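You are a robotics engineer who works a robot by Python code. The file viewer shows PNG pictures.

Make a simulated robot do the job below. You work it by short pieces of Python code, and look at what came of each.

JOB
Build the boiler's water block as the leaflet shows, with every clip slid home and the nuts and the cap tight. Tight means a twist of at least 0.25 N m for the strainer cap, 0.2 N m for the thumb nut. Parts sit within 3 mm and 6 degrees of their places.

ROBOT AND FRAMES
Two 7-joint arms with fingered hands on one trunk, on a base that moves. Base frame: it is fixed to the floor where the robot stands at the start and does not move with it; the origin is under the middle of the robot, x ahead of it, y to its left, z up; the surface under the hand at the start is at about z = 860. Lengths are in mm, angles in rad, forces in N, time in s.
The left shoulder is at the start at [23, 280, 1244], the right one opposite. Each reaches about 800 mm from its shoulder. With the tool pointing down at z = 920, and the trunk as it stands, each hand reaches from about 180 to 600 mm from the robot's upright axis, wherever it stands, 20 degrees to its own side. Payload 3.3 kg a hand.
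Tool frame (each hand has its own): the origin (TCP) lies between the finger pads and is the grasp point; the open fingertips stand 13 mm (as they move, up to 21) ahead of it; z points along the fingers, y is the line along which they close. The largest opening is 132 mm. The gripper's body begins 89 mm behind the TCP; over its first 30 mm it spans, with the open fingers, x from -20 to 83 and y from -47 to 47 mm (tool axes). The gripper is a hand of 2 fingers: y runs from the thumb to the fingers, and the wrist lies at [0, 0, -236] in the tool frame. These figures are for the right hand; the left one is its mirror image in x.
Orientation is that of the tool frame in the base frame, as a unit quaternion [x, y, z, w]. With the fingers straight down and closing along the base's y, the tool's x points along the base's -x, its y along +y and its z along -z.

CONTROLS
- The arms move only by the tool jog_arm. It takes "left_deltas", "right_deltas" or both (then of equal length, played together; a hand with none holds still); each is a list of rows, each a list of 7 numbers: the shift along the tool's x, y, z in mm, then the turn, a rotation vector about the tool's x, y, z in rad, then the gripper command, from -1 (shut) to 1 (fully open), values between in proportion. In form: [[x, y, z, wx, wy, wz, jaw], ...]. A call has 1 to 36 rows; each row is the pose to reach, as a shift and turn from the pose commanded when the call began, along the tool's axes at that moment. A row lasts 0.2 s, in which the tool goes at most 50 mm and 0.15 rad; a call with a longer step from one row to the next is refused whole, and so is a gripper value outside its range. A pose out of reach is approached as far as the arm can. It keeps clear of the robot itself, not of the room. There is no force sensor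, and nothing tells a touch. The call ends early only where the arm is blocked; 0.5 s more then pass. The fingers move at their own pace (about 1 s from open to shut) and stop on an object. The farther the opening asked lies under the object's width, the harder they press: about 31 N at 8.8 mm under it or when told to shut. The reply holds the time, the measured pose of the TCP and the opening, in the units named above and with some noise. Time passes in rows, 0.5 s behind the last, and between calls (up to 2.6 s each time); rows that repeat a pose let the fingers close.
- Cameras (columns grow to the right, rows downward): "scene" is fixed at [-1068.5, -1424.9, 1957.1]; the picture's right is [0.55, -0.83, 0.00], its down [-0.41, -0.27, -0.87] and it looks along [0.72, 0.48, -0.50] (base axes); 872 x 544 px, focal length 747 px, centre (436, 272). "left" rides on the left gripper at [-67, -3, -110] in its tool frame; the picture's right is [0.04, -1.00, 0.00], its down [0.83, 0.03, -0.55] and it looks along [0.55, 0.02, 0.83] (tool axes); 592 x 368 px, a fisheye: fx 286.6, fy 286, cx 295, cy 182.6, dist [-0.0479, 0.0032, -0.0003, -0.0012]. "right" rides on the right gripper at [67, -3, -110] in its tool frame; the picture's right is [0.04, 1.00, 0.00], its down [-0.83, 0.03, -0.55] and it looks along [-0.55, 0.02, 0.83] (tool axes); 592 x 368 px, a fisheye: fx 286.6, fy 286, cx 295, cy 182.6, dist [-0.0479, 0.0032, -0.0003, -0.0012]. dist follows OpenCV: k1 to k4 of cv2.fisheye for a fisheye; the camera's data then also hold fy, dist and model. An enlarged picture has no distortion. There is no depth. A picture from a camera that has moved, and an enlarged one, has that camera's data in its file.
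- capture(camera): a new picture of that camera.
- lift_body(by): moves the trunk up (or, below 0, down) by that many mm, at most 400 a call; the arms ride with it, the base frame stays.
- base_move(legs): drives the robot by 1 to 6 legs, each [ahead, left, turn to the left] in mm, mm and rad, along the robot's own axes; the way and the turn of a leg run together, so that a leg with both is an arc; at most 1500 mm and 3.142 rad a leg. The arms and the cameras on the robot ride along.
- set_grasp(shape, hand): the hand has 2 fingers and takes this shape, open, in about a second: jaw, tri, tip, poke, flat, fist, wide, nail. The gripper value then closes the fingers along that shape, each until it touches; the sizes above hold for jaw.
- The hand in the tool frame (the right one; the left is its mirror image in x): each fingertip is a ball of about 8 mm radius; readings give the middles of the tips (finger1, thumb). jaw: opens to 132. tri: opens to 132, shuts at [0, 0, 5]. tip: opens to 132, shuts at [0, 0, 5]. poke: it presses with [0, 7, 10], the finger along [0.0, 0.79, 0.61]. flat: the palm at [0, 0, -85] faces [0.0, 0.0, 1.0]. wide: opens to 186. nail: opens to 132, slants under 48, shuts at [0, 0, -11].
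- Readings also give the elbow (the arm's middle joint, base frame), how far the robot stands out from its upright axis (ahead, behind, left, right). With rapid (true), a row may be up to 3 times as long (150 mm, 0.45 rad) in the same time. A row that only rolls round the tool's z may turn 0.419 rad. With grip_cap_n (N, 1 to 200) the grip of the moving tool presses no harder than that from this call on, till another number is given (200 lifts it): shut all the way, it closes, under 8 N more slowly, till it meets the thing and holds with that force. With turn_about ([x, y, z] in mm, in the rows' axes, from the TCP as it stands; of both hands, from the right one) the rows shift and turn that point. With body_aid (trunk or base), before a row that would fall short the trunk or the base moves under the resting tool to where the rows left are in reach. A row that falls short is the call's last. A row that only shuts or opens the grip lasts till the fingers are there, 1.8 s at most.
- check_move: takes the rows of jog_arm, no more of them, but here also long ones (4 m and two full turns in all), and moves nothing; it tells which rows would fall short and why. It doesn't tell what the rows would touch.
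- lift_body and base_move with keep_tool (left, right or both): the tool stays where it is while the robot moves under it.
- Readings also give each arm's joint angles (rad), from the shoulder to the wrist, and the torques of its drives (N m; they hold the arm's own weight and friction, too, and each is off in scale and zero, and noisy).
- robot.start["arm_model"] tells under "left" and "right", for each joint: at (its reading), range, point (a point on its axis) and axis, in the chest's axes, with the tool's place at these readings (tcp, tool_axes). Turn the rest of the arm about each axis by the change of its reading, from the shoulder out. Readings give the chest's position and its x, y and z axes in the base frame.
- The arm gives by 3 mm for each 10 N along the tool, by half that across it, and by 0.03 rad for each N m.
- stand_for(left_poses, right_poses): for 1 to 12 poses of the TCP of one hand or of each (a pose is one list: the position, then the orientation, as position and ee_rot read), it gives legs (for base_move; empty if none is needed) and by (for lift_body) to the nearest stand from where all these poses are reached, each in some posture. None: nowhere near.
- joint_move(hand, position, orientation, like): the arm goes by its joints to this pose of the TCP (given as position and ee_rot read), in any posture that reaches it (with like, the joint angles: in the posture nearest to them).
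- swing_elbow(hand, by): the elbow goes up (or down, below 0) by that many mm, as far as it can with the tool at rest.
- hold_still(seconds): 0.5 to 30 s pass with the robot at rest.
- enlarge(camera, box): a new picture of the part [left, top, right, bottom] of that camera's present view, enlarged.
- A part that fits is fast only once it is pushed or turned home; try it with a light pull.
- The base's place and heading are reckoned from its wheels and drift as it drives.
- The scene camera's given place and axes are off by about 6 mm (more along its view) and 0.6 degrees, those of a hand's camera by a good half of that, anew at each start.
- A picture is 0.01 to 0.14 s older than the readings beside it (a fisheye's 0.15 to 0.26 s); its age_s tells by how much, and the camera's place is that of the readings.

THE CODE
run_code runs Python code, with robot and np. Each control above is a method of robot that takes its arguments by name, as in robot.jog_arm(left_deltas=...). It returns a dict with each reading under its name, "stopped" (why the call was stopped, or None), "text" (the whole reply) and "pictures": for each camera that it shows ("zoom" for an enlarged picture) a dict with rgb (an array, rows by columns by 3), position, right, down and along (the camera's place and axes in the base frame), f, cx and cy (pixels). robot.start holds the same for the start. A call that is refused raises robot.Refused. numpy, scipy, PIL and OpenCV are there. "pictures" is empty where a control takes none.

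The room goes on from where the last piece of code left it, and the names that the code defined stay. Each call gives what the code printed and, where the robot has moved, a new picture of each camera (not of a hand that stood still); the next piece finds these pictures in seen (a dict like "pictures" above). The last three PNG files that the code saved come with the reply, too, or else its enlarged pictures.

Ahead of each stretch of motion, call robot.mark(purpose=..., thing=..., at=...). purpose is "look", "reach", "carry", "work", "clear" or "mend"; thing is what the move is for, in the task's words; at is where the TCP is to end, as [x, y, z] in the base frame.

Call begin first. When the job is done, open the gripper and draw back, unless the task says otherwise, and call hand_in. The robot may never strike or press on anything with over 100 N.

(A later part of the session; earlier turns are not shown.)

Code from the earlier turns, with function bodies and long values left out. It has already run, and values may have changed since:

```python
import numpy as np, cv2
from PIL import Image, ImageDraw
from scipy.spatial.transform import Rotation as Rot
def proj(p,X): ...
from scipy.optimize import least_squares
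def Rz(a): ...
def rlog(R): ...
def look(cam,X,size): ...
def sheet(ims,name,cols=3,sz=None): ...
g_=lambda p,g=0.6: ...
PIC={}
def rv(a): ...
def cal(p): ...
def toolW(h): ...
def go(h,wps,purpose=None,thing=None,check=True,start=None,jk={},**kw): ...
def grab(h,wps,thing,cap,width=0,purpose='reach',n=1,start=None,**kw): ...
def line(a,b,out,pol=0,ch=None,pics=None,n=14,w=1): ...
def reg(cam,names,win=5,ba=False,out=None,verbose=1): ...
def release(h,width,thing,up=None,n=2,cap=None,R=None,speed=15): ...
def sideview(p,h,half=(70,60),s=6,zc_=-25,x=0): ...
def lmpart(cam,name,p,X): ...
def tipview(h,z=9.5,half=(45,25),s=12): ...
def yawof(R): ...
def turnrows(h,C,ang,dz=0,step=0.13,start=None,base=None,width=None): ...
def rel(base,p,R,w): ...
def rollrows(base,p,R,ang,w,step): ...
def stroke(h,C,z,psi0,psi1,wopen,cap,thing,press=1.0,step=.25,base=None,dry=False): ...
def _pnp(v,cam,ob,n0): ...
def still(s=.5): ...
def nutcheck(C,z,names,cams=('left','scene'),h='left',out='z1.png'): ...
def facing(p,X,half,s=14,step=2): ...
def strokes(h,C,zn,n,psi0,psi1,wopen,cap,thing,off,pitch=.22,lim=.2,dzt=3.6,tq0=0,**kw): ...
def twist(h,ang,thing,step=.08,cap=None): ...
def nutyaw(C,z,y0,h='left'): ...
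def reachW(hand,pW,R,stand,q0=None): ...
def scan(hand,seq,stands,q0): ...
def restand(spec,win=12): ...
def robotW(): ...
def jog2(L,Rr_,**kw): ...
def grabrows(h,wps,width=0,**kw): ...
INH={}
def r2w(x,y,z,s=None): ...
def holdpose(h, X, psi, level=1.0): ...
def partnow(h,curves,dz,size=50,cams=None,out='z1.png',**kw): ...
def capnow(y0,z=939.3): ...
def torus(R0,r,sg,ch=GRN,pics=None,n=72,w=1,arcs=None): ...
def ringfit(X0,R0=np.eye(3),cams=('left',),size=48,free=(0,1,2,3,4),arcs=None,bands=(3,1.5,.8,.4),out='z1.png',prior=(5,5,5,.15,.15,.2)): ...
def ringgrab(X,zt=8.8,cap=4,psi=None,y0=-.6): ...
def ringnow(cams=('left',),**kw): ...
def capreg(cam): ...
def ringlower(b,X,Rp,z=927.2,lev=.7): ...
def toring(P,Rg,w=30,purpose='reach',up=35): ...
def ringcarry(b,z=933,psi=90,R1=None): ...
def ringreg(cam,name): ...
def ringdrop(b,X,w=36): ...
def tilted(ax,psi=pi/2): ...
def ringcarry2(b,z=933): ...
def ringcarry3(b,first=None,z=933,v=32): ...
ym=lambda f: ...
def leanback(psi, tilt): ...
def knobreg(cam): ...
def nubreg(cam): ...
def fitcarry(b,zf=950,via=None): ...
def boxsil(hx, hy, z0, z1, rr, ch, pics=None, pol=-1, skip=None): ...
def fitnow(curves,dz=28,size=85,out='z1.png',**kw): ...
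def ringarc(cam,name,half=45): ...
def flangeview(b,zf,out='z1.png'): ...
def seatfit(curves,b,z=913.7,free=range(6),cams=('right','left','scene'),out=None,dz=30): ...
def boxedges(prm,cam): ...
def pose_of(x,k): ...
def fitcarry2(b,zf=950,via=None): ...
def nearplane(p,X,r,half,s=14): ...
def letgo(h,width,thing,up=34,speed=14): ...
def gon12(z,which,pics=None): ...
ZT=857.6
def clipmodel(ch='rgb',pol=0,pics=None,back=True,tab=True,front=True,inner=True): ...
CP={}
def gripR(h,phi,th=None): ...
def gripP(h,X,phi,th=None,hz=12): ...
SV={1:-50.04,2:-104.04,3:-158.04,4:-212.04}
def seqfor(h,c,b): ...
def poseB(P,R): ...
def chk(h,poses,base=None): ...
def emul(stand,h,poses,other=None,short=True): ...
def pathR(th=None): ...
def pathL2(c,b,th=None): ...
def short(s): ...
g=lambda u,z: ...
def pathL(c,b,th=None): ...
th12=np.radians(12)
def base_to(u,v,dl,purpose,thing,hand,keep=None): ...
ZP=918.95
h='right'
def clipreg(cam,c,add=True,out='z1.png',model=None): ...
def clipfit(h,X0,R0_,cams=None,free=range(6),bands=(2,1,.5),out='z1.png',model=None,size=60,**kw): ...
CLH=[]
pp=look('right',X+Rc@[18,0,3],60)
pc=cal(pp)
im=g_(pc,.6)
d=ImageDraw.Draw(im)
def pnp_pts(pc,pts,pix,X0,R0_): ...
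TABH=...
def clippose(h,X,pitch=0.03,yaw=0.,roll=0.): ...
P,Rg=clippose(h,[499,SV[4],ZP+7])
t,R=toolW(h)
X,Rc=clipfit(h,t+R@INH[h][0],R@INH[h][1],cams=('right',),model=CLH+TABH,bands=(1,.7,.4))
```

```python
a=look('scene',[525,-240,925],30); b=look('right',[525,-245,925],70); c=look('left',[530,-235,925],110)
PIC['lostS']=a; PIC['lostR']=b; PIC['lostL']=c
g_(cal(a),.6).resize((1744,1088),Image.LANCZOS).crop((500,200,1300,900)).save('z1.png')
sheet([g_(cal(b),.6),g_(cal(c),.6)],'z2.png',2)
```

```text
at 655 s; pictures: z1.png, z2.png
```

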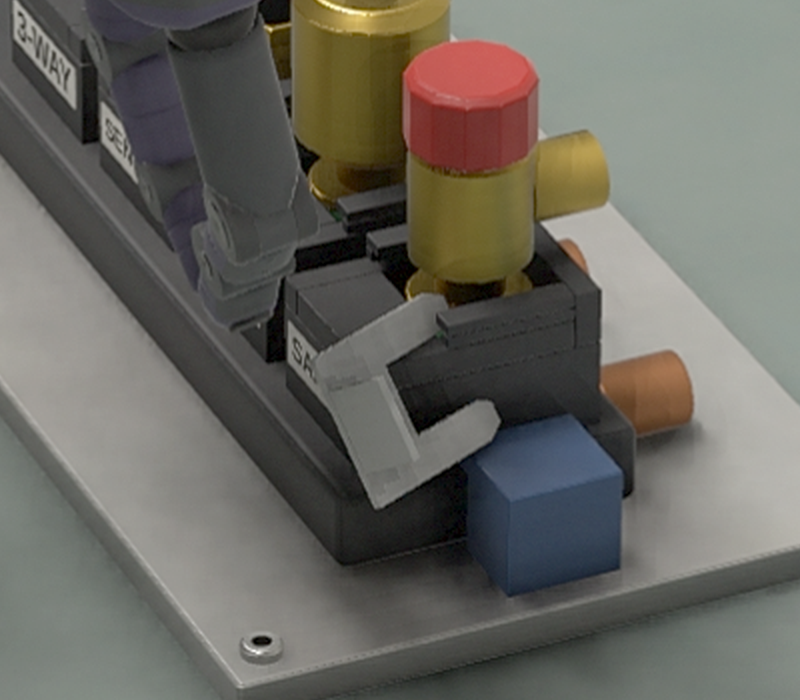

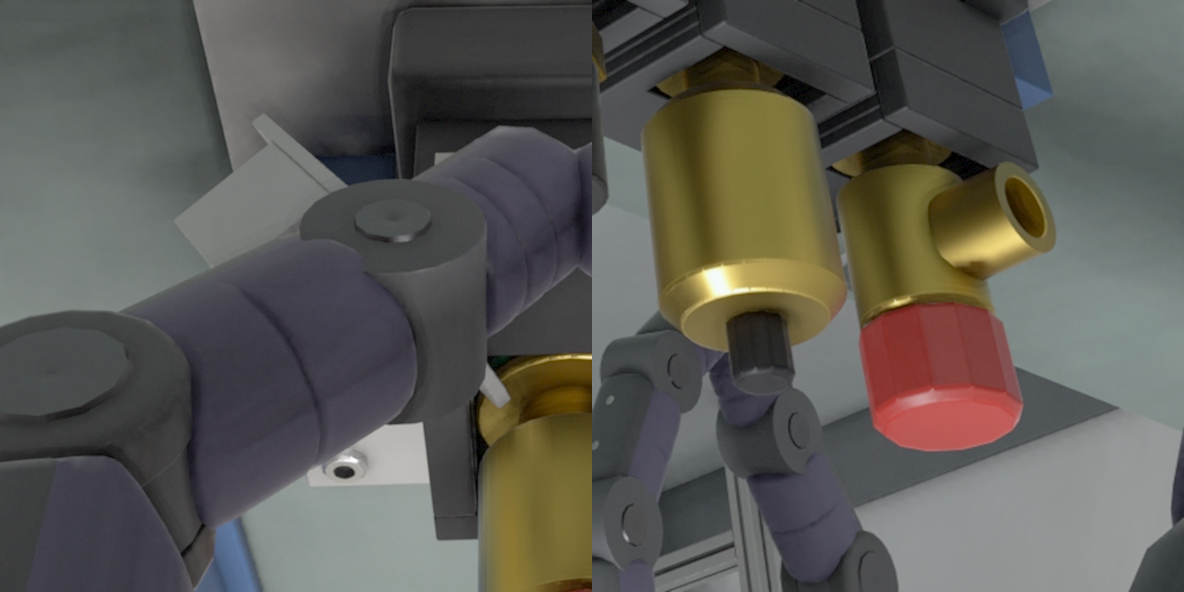

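```python
def pnp_multi(obs,X0,R0_):
    f=lambda x:np.concatenate([(proj(pc,X0+x[:3]+np.array(pts,float)@(rv(x[3:])@R0_).T)-np.array(pix,float)).ravel()*w for pc,pts,pix,w in obs])
    s=least_squares(f,np.zeros(6),x_scale=[1,1,1,.03,.03,.03],loss='soft_l1',f_scale=2); print('res',s.fun.reshape(-1,2).round(1).tolist()); return X0+s.x[:3],rv(s.x[3:])@R0_
S_=lambda x,y:((x+500)/2,(y+200)/2)
obs=[(cal(a),[[0,17.9,0],[0,-17.9,0],[41.5,13,0],[41.5,-13,0]],[S_(318,358),S_(378,506),S_(434,296),S_(495,410)],2),
     (cal(b),[[0,-17.9,0],[0,-17.9,-2],[.2,-10,16.5],[.2,-10,0],[41.5,13,-1]],[(253,122),(264,114),(175,221),(272,146),(500,402)],1)]
XL,RL=pnp_multi(obs,np.array([505,-245,925.]),rv([.9,0,0])); print(XL,Rot.from_matrix(RL).as_euler('ZYX'))
names={'back+':[0,17.9,-1],'back-':[0,-17.9,-1],'tip+':[41.5,13,-1],'tip-':[41.5,-13,-1],'tab+':[1.2,10,16.5],'tab-':[1.2,-10,16.5],'com':[13.3,0,1]}
t,R=toolW(h)
for k,v in names.items(): W=XL+RL@v; print(k,W.round(1),'tool',(R.T@(W-t)).round(1))
def clipwire():
    o=[[0,17.9],[37.3,17.9],[41.5,15.5],[41.5,10.8],[37.6,8.6],[18,8.6],[18,-8.6],[37.6,-8.6],[41.5,-10.8],[41.5,-15.5],[37.3,-17.9],[0,-17.9],[0,17.9]]
    return [np.array([[x,y,0] for x,y in o],float),np.array([[.2,10,0],[.2,10,16.5],[.2,-10,16.5],[.2,-10,0]]),np.array([[.2,10,16.5],[2.2,10,16.5],[2.2,-10,16.5],[.2,-10,16.5]])]
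def wire(p,X,Rc,g=.6,k=1):
    pc=cal(p); im=g_(pc,g); im=im.resize((im.width*k,im.height*k),Image.LANCZOS); d=ImageDraw.Draw(im)
    for w in clipwire(): d.line([tuple(u*k+(k-1)/2) for u in proj(pc,X+w@Rc.T)],fill=(255,0,0))
    return im
sheet([wire(a,XL,RL,k=2).crop((600,350,1192,942)),wire(b,XL,RL)],'z1.png',2)
```

```text
res [[-1.6, -0.7], [2.2, -1.2], [9.8, 3.7], [-5.8, -4.5], [0.7, 1.3], [0.9, 0.3], [0.0, 0.7], [-0.5, -2.0], [-2.7, -2.8]]
[ 514.98 -248.02  911.49] [ 0.47 -0.01  1.05]
back+ [ 510.5 -239.4  926.5] tool [ -7.1 -26.9  16.4]
back- [ 518.7 -255.1  895.5] tool [ -9.7 -44.2  47.6]
tip+ [ 548.7 -222.9  922.6] tool [-43.2  -9.7  28.6]
tip- [ 554.6 -234.3  900. ] tool [-45.  -22.3  51.3]
tab+ [ 520.2 -255.9  928.4] tool [-17.5 -43.   15.6]
tab- [ 524.7 -264.7  911. ] tool [-18.9 -52.7  33. ]
com [ 527.2 -242.8  912.1] tool [-20.8 -30.8  33.6]
at 655 s; pictures: z1.png
```

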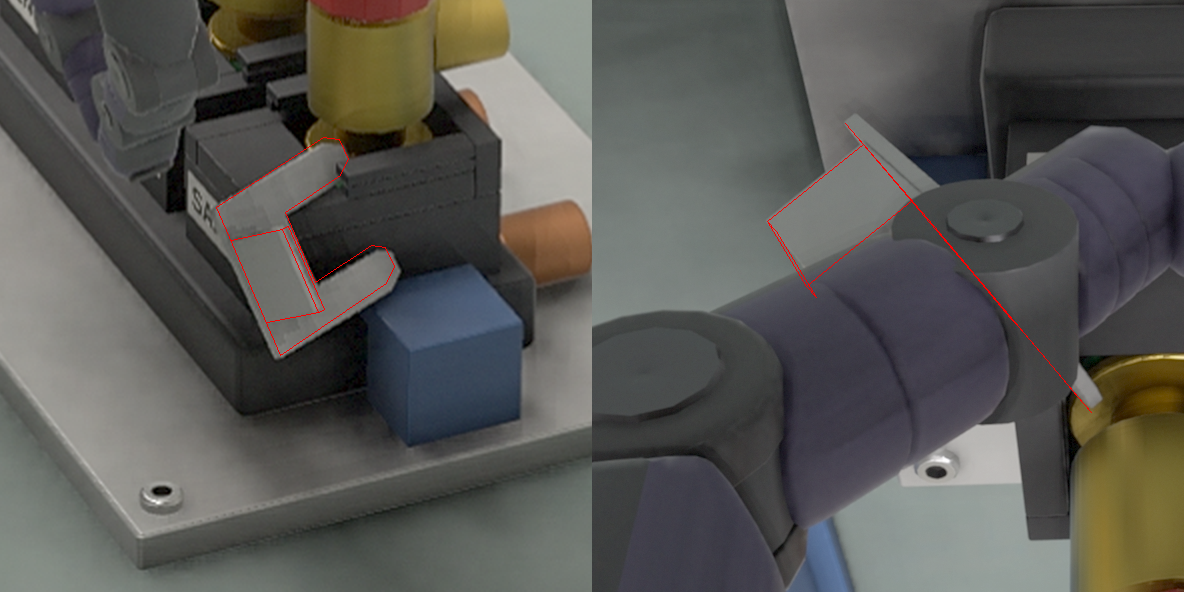

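```python
def thickR(Rc,rho,sgn):
    # closing axis along the clip's x; wrist direction = clip z turned about clip x by rho
    xc=Rc[:,0]; up=rv(xc*rho)@Rc[:,2]; z=-up; y=-xc*sgn; return np.c_[np.cross(y,z),y,z]
for sgn in(1,-1):
    for rho in(-.35,-.15):
        Rh=thickR(RL,rho,sgn); Pt=XL+RL@[1.2,0,13]-6*Rh[:,2]
        t,R=toolW(h); Rm=rv(rlog(Rh@R.T)*.5)@R
        Rs=Rz(0.47)@Rz(0)@RL.T@Rh; Ps=np.array([520,-345,ZT+2])+Rz(.47)@[1.2,0,13]-6*Rs[:,2]
        print(sgn,rho,'psi',yawof(Rh),'z',Rh[:,2].round(2),chk(h,[(t+[-5,0,25],R),(np.array([497,-250,975]),Rm),(Pt-35*Rh[:,2],Rh),(Pt,Rh),(Pt+[-10,-15,10],Rh),(Ps+[0,0,30],Rs),(Ps,Rs)])[:200])
```

```text
1 -0.35 psi 2.0369336723573306 z [-0.29  0.58 -0.76] every row is in reach
right fingertips at the last pose, as now bent (base frame): [[250.0, -565.0, 875.0], [261.0, -566.0, 876.0]]
1 -0.15 psi 2.0369336723573306 z [-0.35  0.7  -0.62] every row is in reach
right fingertips at the last pose, as now bent (base frame): [[250.0, -565.0, 875.0], [261.0, -566.0, 876.0]]
-1 -0.35 psi -1.1046589812324625 z [-0.29  0.58 -0.76] every row is in reach
right fingertips at the last pose, as now bent (base frame): [[260.0, -566.0, 875.0], [249.0, -564.0, 876.0]]
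-1 -0.15 psi -1.1046589812324625 z [-0.35  0.7  -0.62] every row is in reach
right fingertips at the last pose, as now bent (base frame): [[260.0, -566.0, 875.0], [249.0, -565.0, 876.0]]
at 655 s; pictures: scene
```

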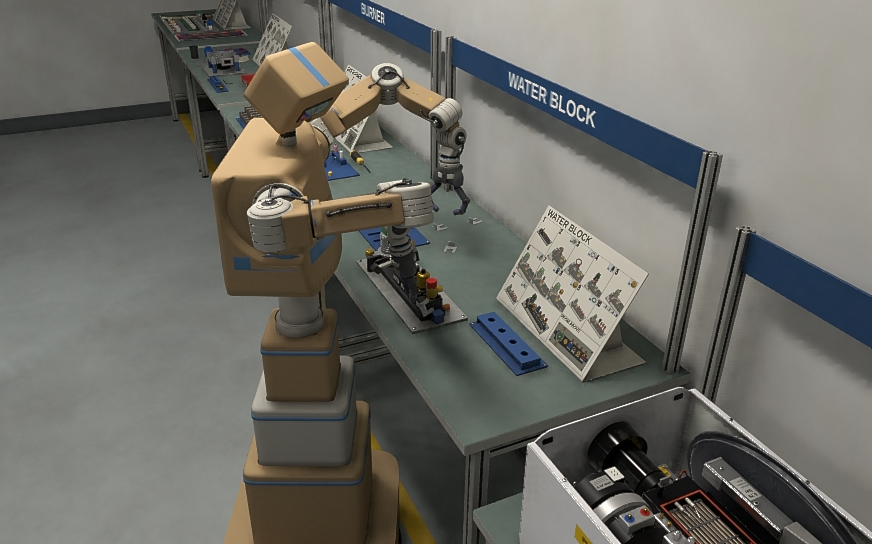

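```python
pL=look('left',toolW(h)[0]+[0,0,35],190); sv=sideview(pL,h,half=(70,60),s=6,zc_=-35); sv.save('z3.png')
Rh=thickR(RL,-.3,-1); Pt=XL+RL@[1.2,0,13]-6*Rh[:,2]; t,R=toolW(h); Rm=rv(rlog(Rh@R.T)*.6)@R
go(h,[(t+[-4,0,22],None,None,14),(np.array([503,-252,972]),Rm,14,30),(Pt-32*Rh[:,2],Rh,22,20)],'mend','clip',blend=[8,12]); still()
reg('right',['sNR','sFR','rS1'])
b=look('right',XL+RL@[15,0,5],75); a=look('scene',[525,-240,925],30)
sheet([wire(a,XL,RL,k=2).crop((600,350,1192,942)),wire(b,XL,RL)],'z1.png',2)
```

```text
15 rows; aim [ 532.58 -280.85  945.71]
right at [ 531.39 -280.    946.7 ] yaw -1.102 z axis [-306.  607. -733.] width 20.5 tips [[-0.5, 19.1, 5.4], [0.0, -18.8, 4.9]] q [1.499, -0.098, -2.054, 0.716, -1.189, 1.042, 1.559] tq [15.6, -0.42, 2.49, -1.65, -0.01, 0.61, 0.03] t 659.1
sNR [-0.96  3.73] r2.42 q0.00  | sFR [ 4.98 -3.45] r2.30 q0.15 DROPPED | rS1 [-4.23 -1.99] r1.90 q0.15 DROPPED | 
pnp right [ 1.07 -2.31 -0.51 -2.78 -1.41 12.75] {'sNR': 0.2}
toolW [ 532.44 -282.15  947.31] z [-312.  602. -735.] read [ 531.05 -280.22  946.8 ]
at 660 s; pictures: scene, right, z3.png, z1.png
```

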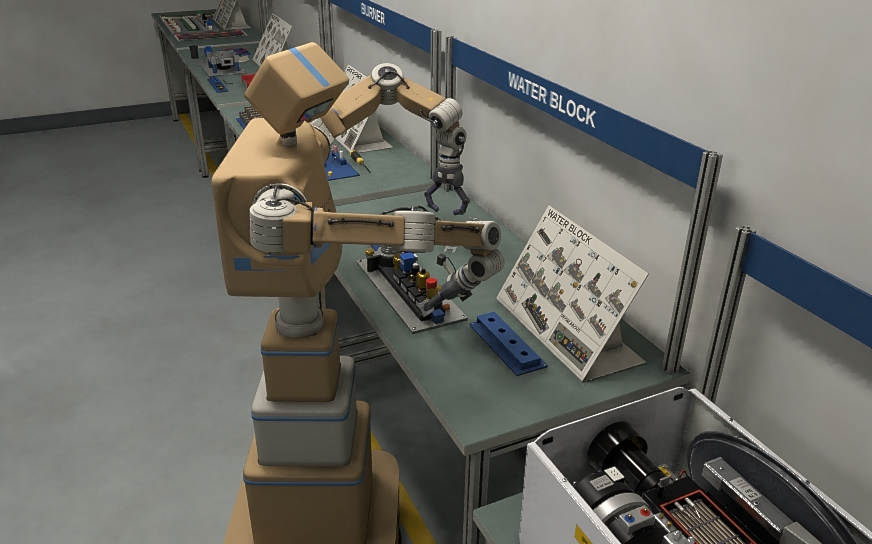

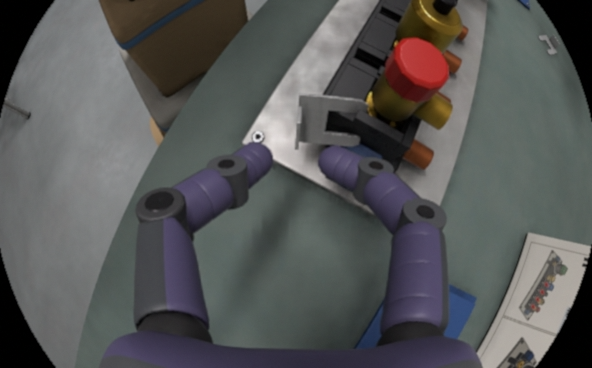

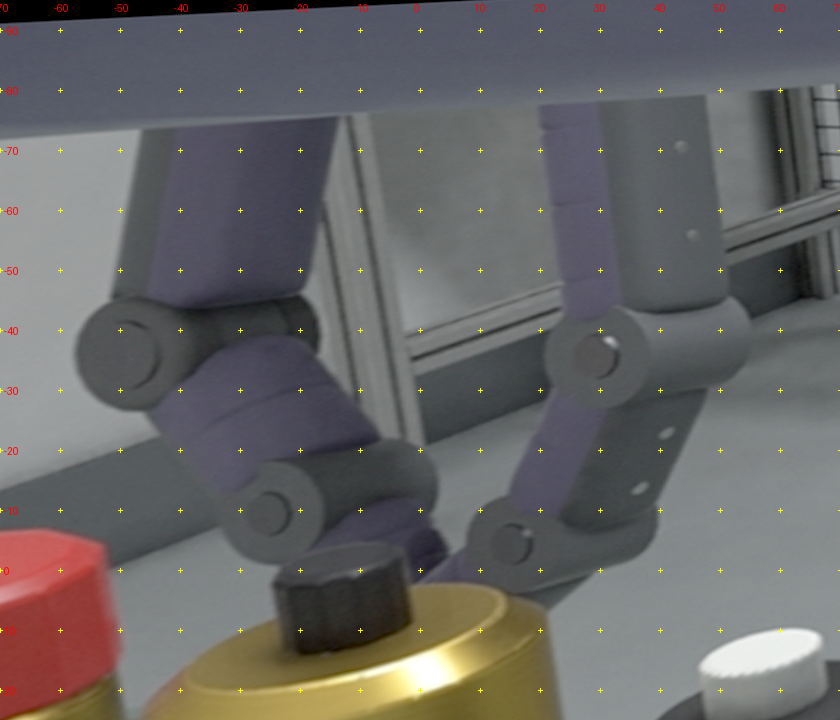

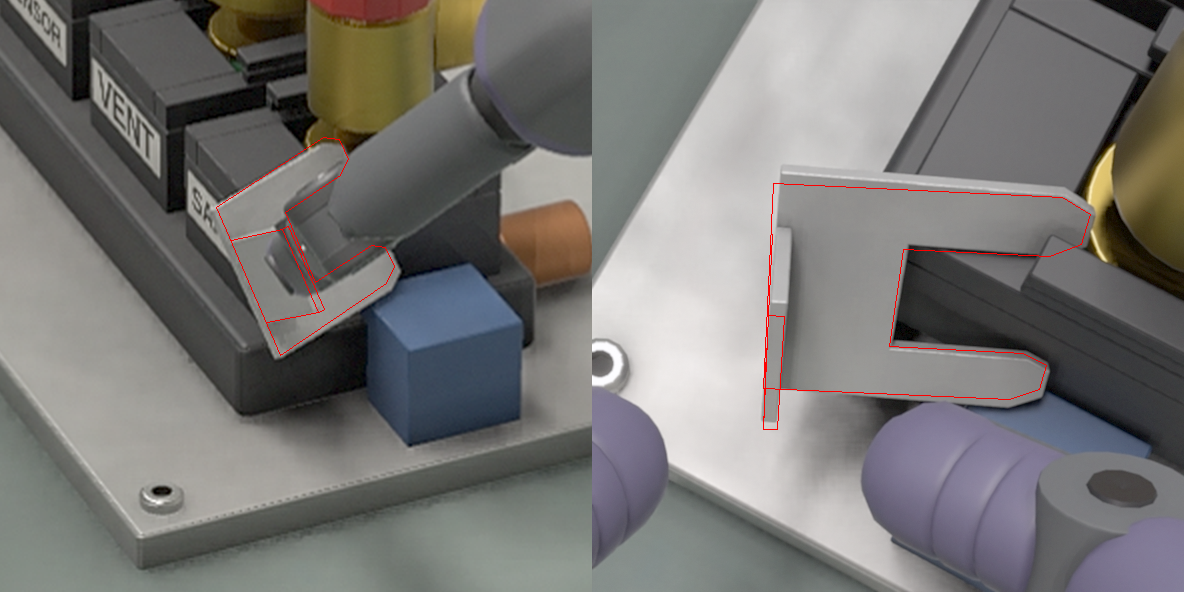

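```python
obs=[(cal(b),[[0,17.9,0],[18,8.6,0],[18,-8.6,0],[.2,10,16.5],[2.2,10,16.5],[.2,-10,16.5],[2.2,-10,16.5],[41.5,-10.8,0],[41.5,-15.5,0],[0,17.9,-2]],[(187,178),(315,245),(298,345),(178,302),(195,302),(171,421),(184,422),(457,374),(454,394),(189,166)],1)]
XL2,RL2=pnp_multi(obs,XL,RL); print(XL2,Rot.from_matrix(RL2).as_euler('ZYX'))
t,R=toolW(h); print('tab in tool',R.T@(XL2+RL2@[1.2,0,13]-t),'clip x in tool',R.T@RL2[:,0])
wire(b,XL2,RL2).save('z1.png')
```

```text
res [[0.1, -3.5], [0.8, 1.1], [1.9, 1.7], [0.2, -0.2], [-1.0, 1.0], [-0.3, -0.5], [1.2, -0.3], [0.5, -3.3], [-3.5, 1.1], [-1.1, 0.3]]
[ 514.95 -246.75  910.76] [ 0.43 -0.02  1.  ]
tab in tool [ 0.89  1.31 41.02] clip x in tool [-0.02  1.   -0.04]
at 660 s; pictures: z1.png
```

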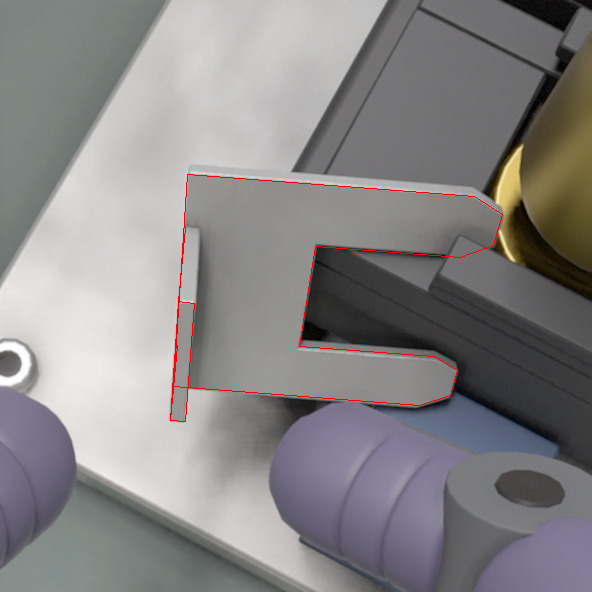

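```python
Rh=thickR(RL2,-.25,-1); Pt=XL2+RL2@[1.2,0,13.5]-6*Rh[:,2]-Rh@[.3,-.3,0]
grab(h,[(Pt,Rh,18,10)],'clip',12,purpose='mend'); still()
reg('right',['sNR']); t,R=toolW(h)
b=look('right',XL2+RL2@[15,0,5],70); a=look('scene',[525,-240,925],30)
sheet([wire(a,XL,RL,k=2).crop((600,350,1192,942)),wire(b,XL2,RL2)],'z1.png',2)
```

```text
8 rows; aim [ 522.71 -260.48  922.2 ]
right at [ 521.86 -257.34  922.  ] yaw -1.152 z axis [-265.  635. -726.] width 0.5 tips [[0.6, 7.9, 4.8], [-0.3, -7.1, 4.0]] q [1.384, -0.014, -1.824, 0.829, -1.208, 0.778, 1.602] tq [15.23, -0.94, 3.58, -0.28, 0.07, 0.51, 0.02] t 662.4
sNR [0.97 2.98] r2.79 q0.10 DROPPED | 
toolW [ 522.08 -257.12  922.15] z [-264.  636. -725.] read [ 521.78 -257.4   921.9 ]
at 663 s; pictures: scene, right, z1.png
```

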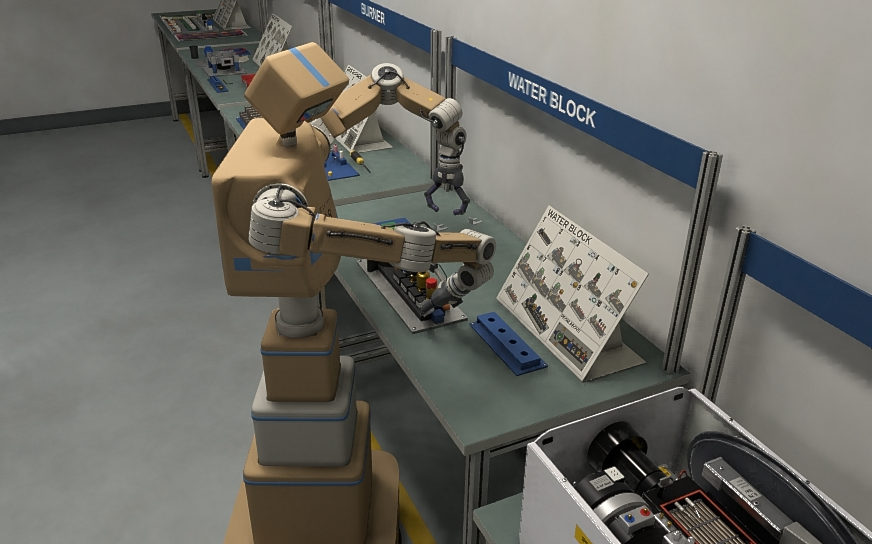

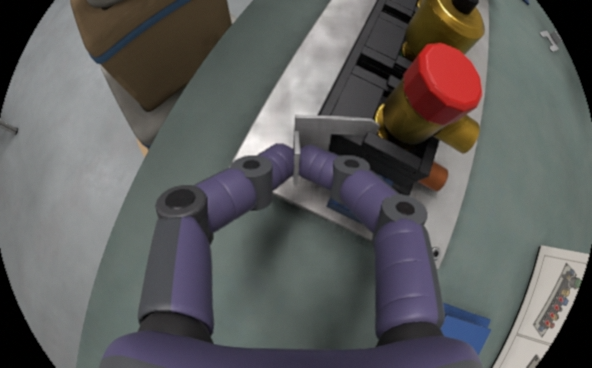

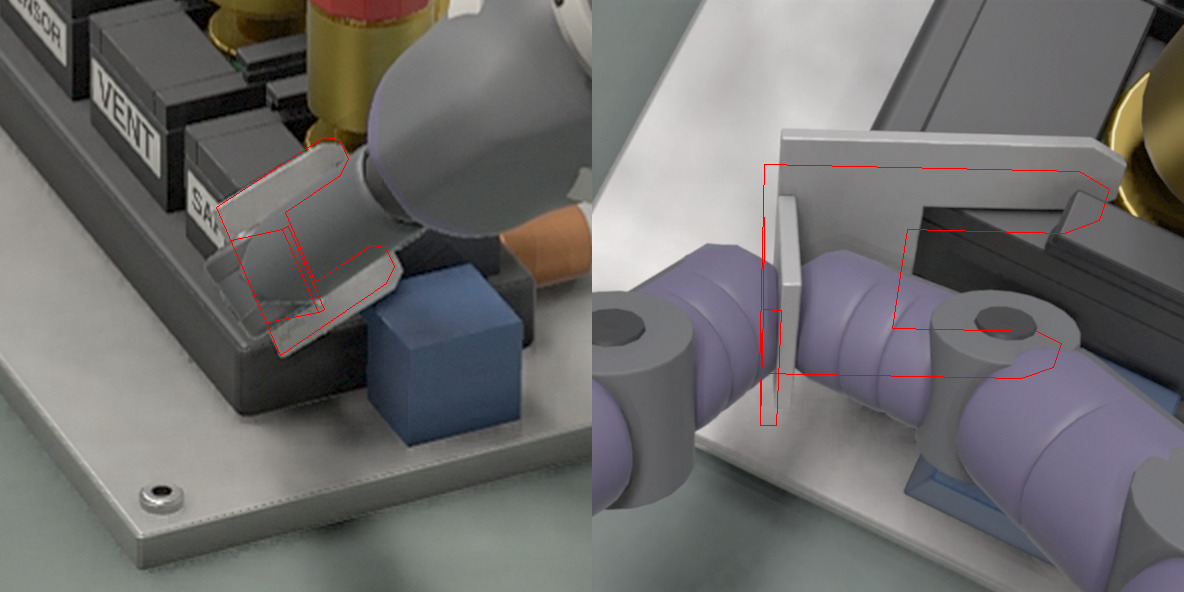

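```python
obs=[(cal(b),[[0,17.9,0],[0,17.9,-2],[18,8.6,0],[.2,10,16.5],[2.2,10,16.5],[.2,10,0],[37.3,17.9,0],[41.5,15.5,0],[.2,-10,16.5]],[(189,139),(190,129),(331,207),(190,286),(208,286),(189,197),(499,149),(531,166),(186,411)],1)]
X,Rc=pnp_multi(obs,XL2,RL2); t,R=toolW(h); INH[h]=(R.T@(X-t),R.T@Rc); print(X,Rot.from_matrix(Rc).as_euler('ZYX'),INH[h][0])
wire(b,X,Rc).save('z2.png')
P,Rg=clippose(h,[522,-345,ZT+2+9],pitch=0,yaw=.3); print(P,Rg[:,2])
xc=Rc[:,0]
go(h,[(t-8*xc+[0,0,.5],None,None,4),(t-12*xc+[0,-22,8],None,None,14),(P+[0,8,22],Rg,None,30),(P,None,None,12)],'mend','clip',blend=[3,12,8]); still()
reg('right',['sNR','sFR','rS1']); t,R=toolW(h); X=t+R@INH[h][0]; Rc=R@INH[h][1]
b=look('right',X+Rc@[15,0,5],70); a=look('scene',X+Rc@[15,0,5],30)
sheet([wire(a,X,Rc,k=2).crop((576,250,1168,842)),wire(b,X,Rc)],'z1.png',2)
```

```text
res [[-0.1, 2.6], [-1.5, 3.0], [-0.5, 1.4], [1.0, -0.8], [0.8, -0.5], [-1.1, -0.5], [3.0, -0.7], [0.5, -0.1], [-1.5, -5.2]]
[ 515.57 -243.93  911.58] [ 0.44 -0.    0.98] [ 3.4  -0.84 17.78]
[ 522.03 -344.3   886.71] [ 0.1  -0.2  -0.97]
16 rows; aim [ 522.03 -344.3   886.71]
right at [ 521.36 -346.62  886.6 ] yaw -1.264 z axis [  97. -200. -975.] width 0.5 tips [[0.6, 7.9, 4.8], [-0.3, -7.1, 4.0]] q [1.576, -0.103, -2.042, 1.524, -1.251, -0.15, 2.478] tq [13.12, -0.37, 4.0, -0.74, -0.23, -0.13, -0.01] t 667.0
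sNR [ 2.42 -1.34] r2.06 q0.17 DROPPED | sFR [1.38 0.5 ] r2.35 q0.04  | rS1 [1.43 0.41] r1.65 q0.03  | 
pnp right [-0.72 -0.15 -0.32 -0.37  0.74 -2.17] {'sFR': 0.1, 'rS1': 0.1}
toolW [ 522.37 -346.02  886.39] z [  99. -201. -975.] read [ 521.27 -346.68  886.6 ]
at 668 s; pictures: scene, right, z2.png, z1.png
```

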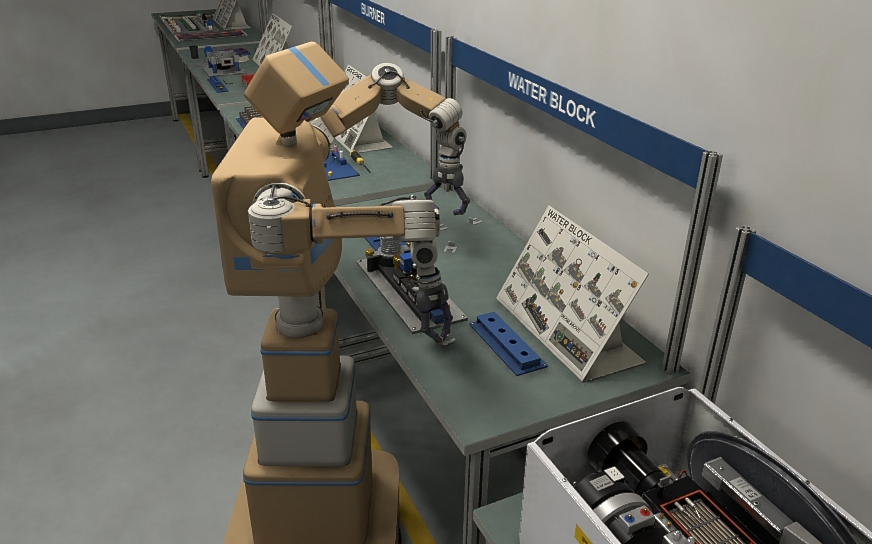

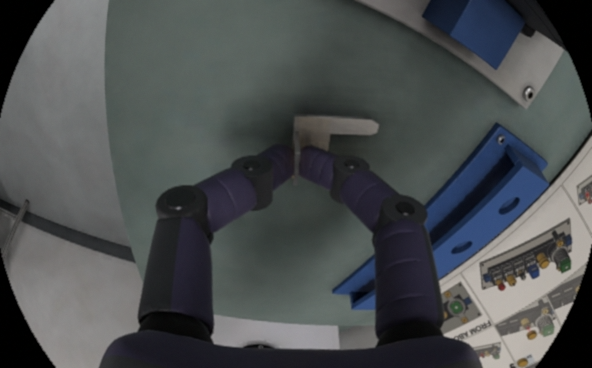

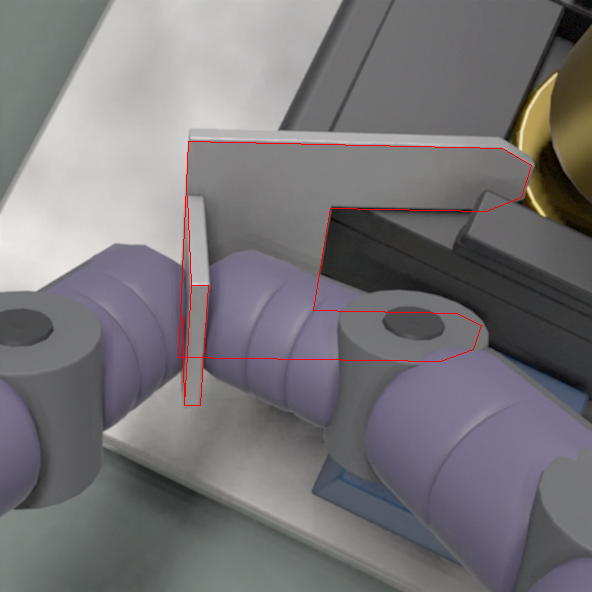

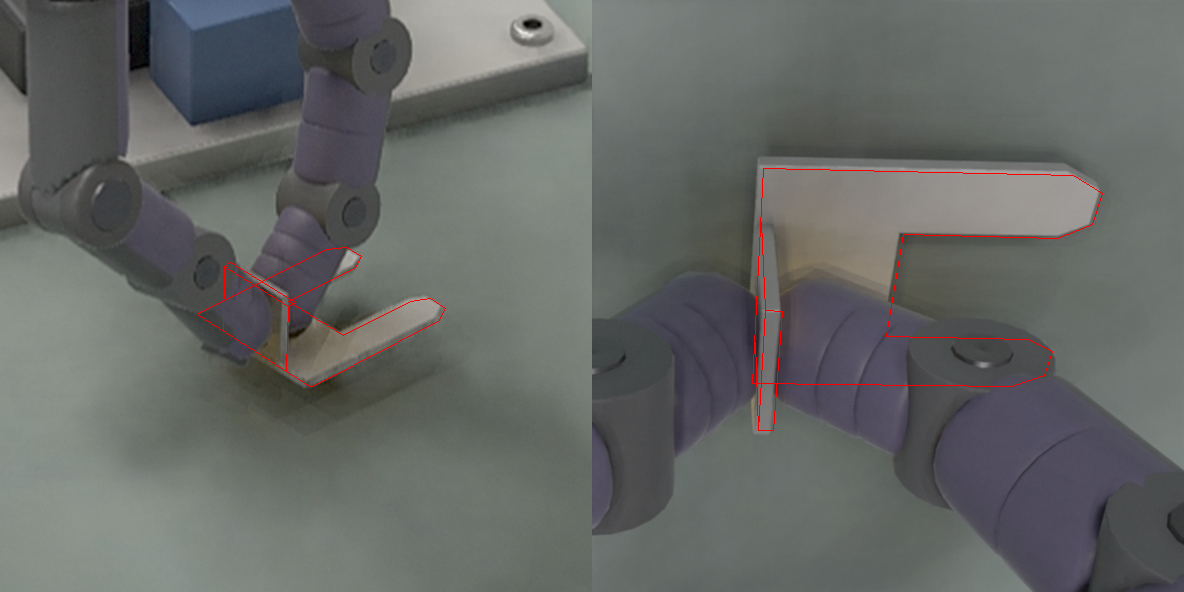

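```python
t,R=toolW(h); print('clip z',X[2])
go(h,[(t+[0,0,ZT+2.05-X[2]+.1],None,None,4)],'mend','clip')
release(h,20,'clip',n=1)
t,R=toolW(h); X4=np.r_[(t+R@INH[h][0])[:2],ZT+2.05]; CP[4]=(X4,.31)
Pg,Rg=gripP(h,X4,.31,th12,hz=12.6)
go(h,[(t+[0,0,24],None,None,14),(Pg+[0,0,24],Rg,33,20),(Pg+[0,0,9],None,None,10)],'mend','clip',blend=[4,4]); still()
reg('right',['sNR','sFR','rS1'])
CLF=clipmodel(ch=None,pol=-1,tab=False,back=False)+TABH[:4]
X,phi,p=clipreg('right',4,model=CLH+TABH); t,R=toolW(h); print('in tool',R.T@(X-t))
sheet([tipview(h,z=8),look('scene',X+[10,0,15],40)],'z2.png',2,sz=500)
```

```text
clip z 868.2852750571999
4 rows; aim [ 522.37 -346.02  877.86]
right at [ 522.35 -345.39  878.2 ] yaw -1.264 z axis [ 101. -201. -974.] width 0.5 tips [[0.6, 7.9, 4.8], [-0.3, -7.1, 4.0]] q [1.555, -0.108, -2.054, 1.503, -1.239, -0.164, 2.468] tq [13.21, -0.45, 4.09, -0.73, -0.2, -0.21, 0.02] t 668.7
right at [ 522.48 -345.42  878.4 ] yaw -1.267 z axis [ 100. -203. -974.] width 21.2 tips [[0.3, 17.3, 4.8], [0.1, -19.3, 3.7]] q [1.555, -0.108, -2.054, 1.504, -1.239, -0.164, 2.468] tq [13.44, 0.16, 3.77, -0.5, -0.25, -0.12, 0.01] t 669.7
18 rows; aim [ 522.39 -345.3   887.12]
right at [ 521.99 -346.69  886.2 ] yaw 0.310 z axis [ 198.   61. -978.] width 32.5 tips [[-0.3, 24.5, 4.9], [-0.2, -24.9, 4.8]] q [1.676, 0.134, -2.185, 1.766, -0.826, -0.178, 0.843] tq [13.23, 0.19, 3.98, -0.49, 0.27, -0.2, 0.07] t 673.7
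sNR [ 0.19 -0.36] r2.37 q0.00  | sFR [-0.77 -0.39] r2.28 q0.04  | rS1 [-0.76 -0.08] r1.54 q0.05  | 
pnp right [-0.62 -0.27  0.54  0.3  -0.65 -0.67] {'sNR': 0.0, 'sFR': 0.2, 'rS1': 0.2}
toolW [ 522.1  -346.16  886.38] z [ 197.   60. -979.] read [ 521.94 -346.6   886.2 ]
part at [ 521.26 -345.47  859.85] axis [   0.    0. 1000.] yaw 0.292 sd [0.1  0.05 0.12 1.24] n 140 med res 0.55
in tool [ 6.04  0.98 25.84]
at 674 s; pictures: scene, right, z1.png, z2.png
```

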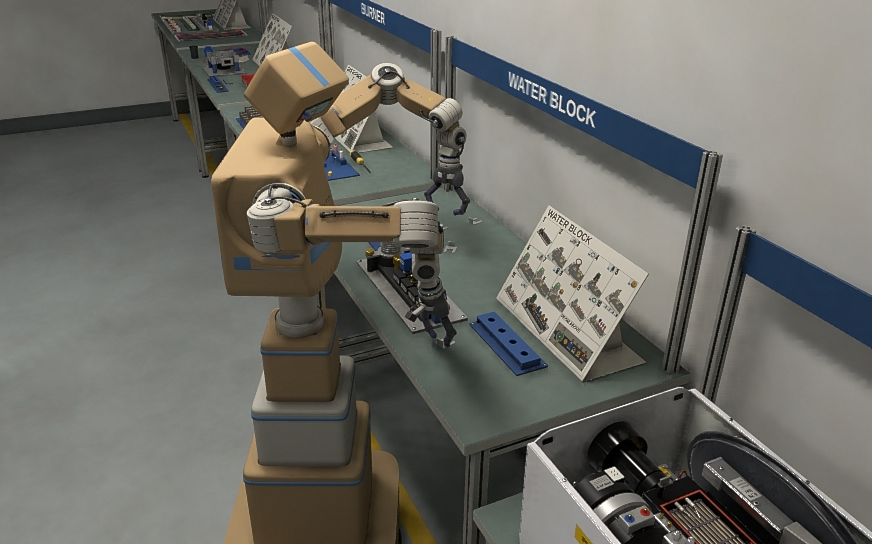

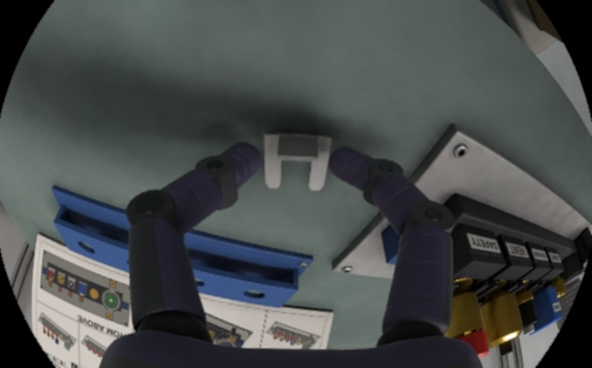

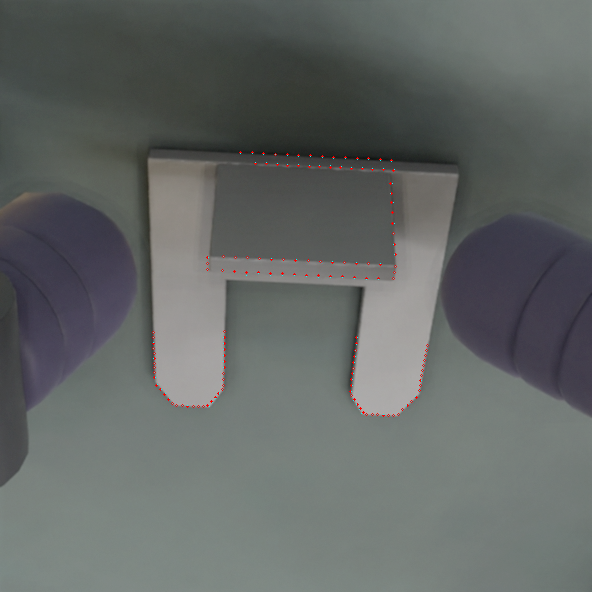

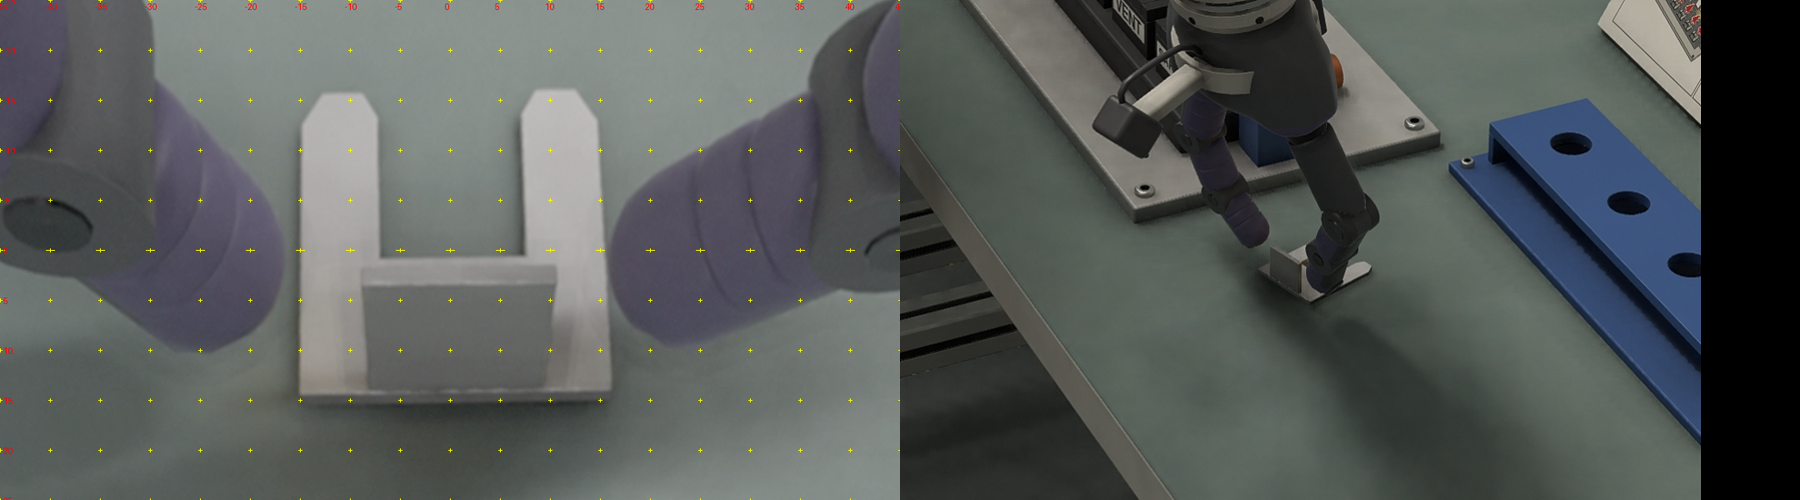

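```python
GT=np.array([3.76,-.35,18.05])
def gripaim(h,X,phi,th,G=None):
    Rg=gripR(h,phi,th); G=GT if G is None else G; return X-Rg@G,Rg
Pg,Rg=gripaim(h,np.r_[X[:2],ZT+2.05],phi,th12)
go(h,[(Pg,Rg,28,5)],'mend','clip'); still()
reg('right',['sNR','sFR','rS1']); CP[4]=(np.r_[X[:2],ZT+2.05],phi)
X,phi,p=clipreg('right',4,model=CLH+TABH); t,R=toolW(h); print('in tool',R.T@(X-t),'want',GT,'yaw diff',phi-yawof(R),'y axis z',R[2,1])
a=look('scene',X+[10,0,15],30)
sheet([tipview(h,z=8),g_(cal(a),.6).resize((1744,1088),Image.LANCZOS).crop((576,300,1168,800))],'z2.png',2,sz=500)
```

```text
3 rows; aim [ 521.09 -345.16  878.09]
right at [ 520.96 -345.09  877.  ] yaw 0.297 z axis [ 196.   56. -979.] width 25.8 tips [[-0.6, 21.5, 6.1], [0.5, -22.6, 4.8]] q [1.651, 0.127, -2.192, 1.751, -0.82, -0.192, 0.843] tq [13.87, 0.45, 4.13, -0.3, 0.2, -0.09, 0.06] t 675.3
sNR [0.18 2.46] r2.41 q0.01  | sFR [1.71 2.51] r2.33 q0.04  | rS1 [1.7  2.11] r1.56 q0.06  | 
pnp right [ 0.33 -1.08 -0.91 -1.29  0.16 -0.5 ] {'sNR': 0.1, 'sFR': 0.1, 'rS1': 0.1}
toolW [ 521.13 -345.66  877.93] z [ 195.   57. -979.] read [ 521.05 -345.04  877.2 ]
part at [ 521.25 -345.56  860.01] axis [   0.    0. 1000.] yaw 0.294 sd [0.11 0.05 0.12 1.2 ] n 139 med res 0.50
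in tool [ 3.51  0.11 17.57] want [ 3.76 -0.35 18.05] yaw diff -0.006438970097452701 y axis z -0.002859851958119194
at 676 s; pictures: scene, right, z1.png, z2.png
```

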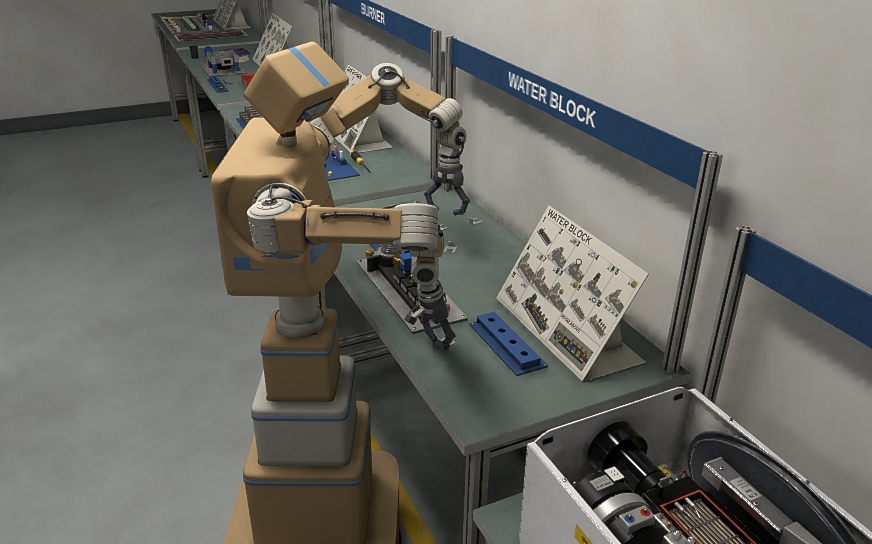

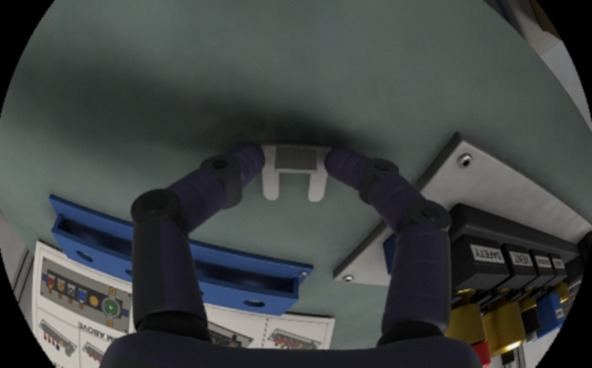

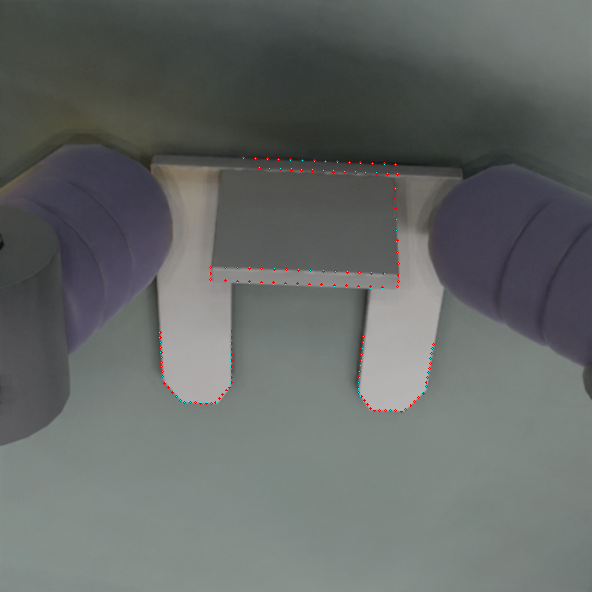

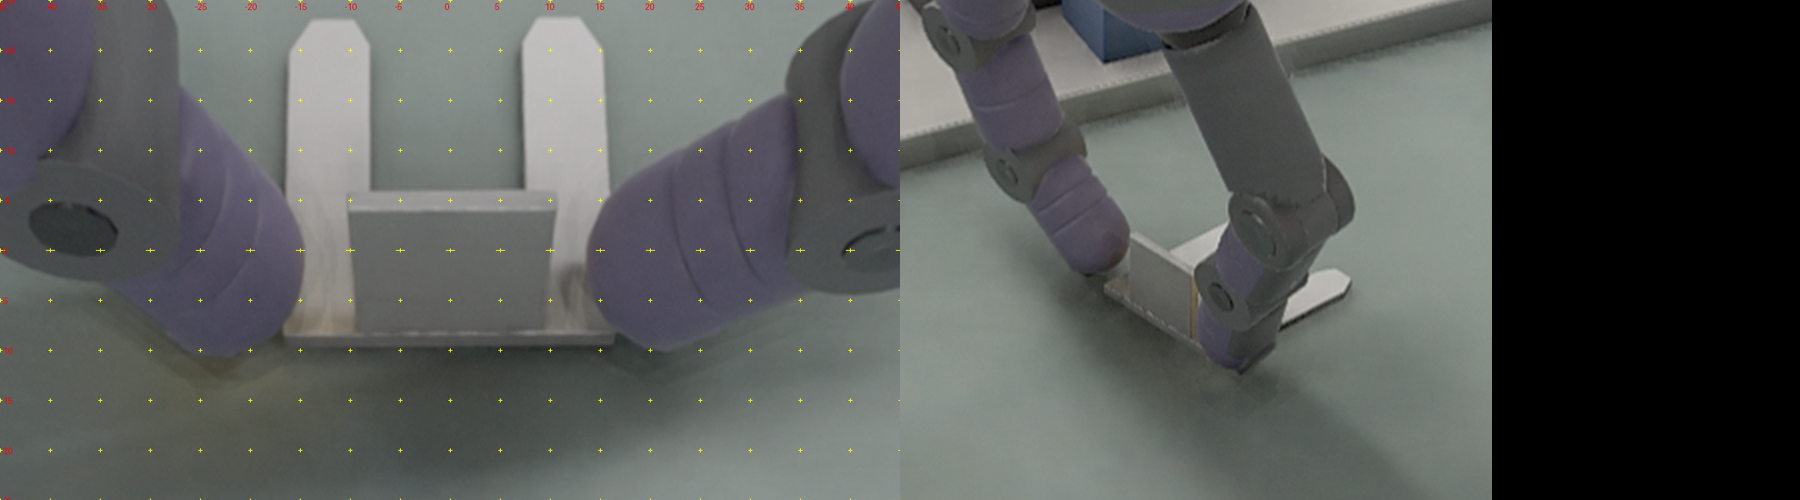

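```python
def toolplane(p,h,x,half=(34,16),s=26,zc_=8):
    t,R=toolW(h); pc=cal(p); ys=np.arange(-half[0],half[0],1/s); zs=zc_+np.arange(-half[1],half[1],1/s)
    Y,Z=np.meshgrid(ys,zs); uv=proj(pc,t+np.stack([np.full_like(Y,x),Y,Z],-1)@R.T).astype(np.float32)
    im=Image.fromarray((255*(cv2.remap(pc['rgb'],uv[...,0],uv[...,1],cv2.INTER_CUBIC)/255.)**.55).astype(np.uint8)); d=ImageDraw.Draw(im)
    for y in range(-30,31,5):
        for z in range(-10,30,5):
            a_=(y+half[0])*s;b_=(z-zc_+half[1])*s; d.line([a_-3,b_,a_+3,b_],fill=(255,255,0)); d.line([a_,b_-3,a_,b_+3],fill=(255,255,0))
            if y==-30: d.text((4,b_-5),str(z),fill=(255,0,0))
        d.text(((y+half[0])*s-6,2),str(y),fill=(255,0,0))
    return im
toolplane(a,h,3.6).save('z1.png')
```

```text
at 676 s; pictures: z1.png
```

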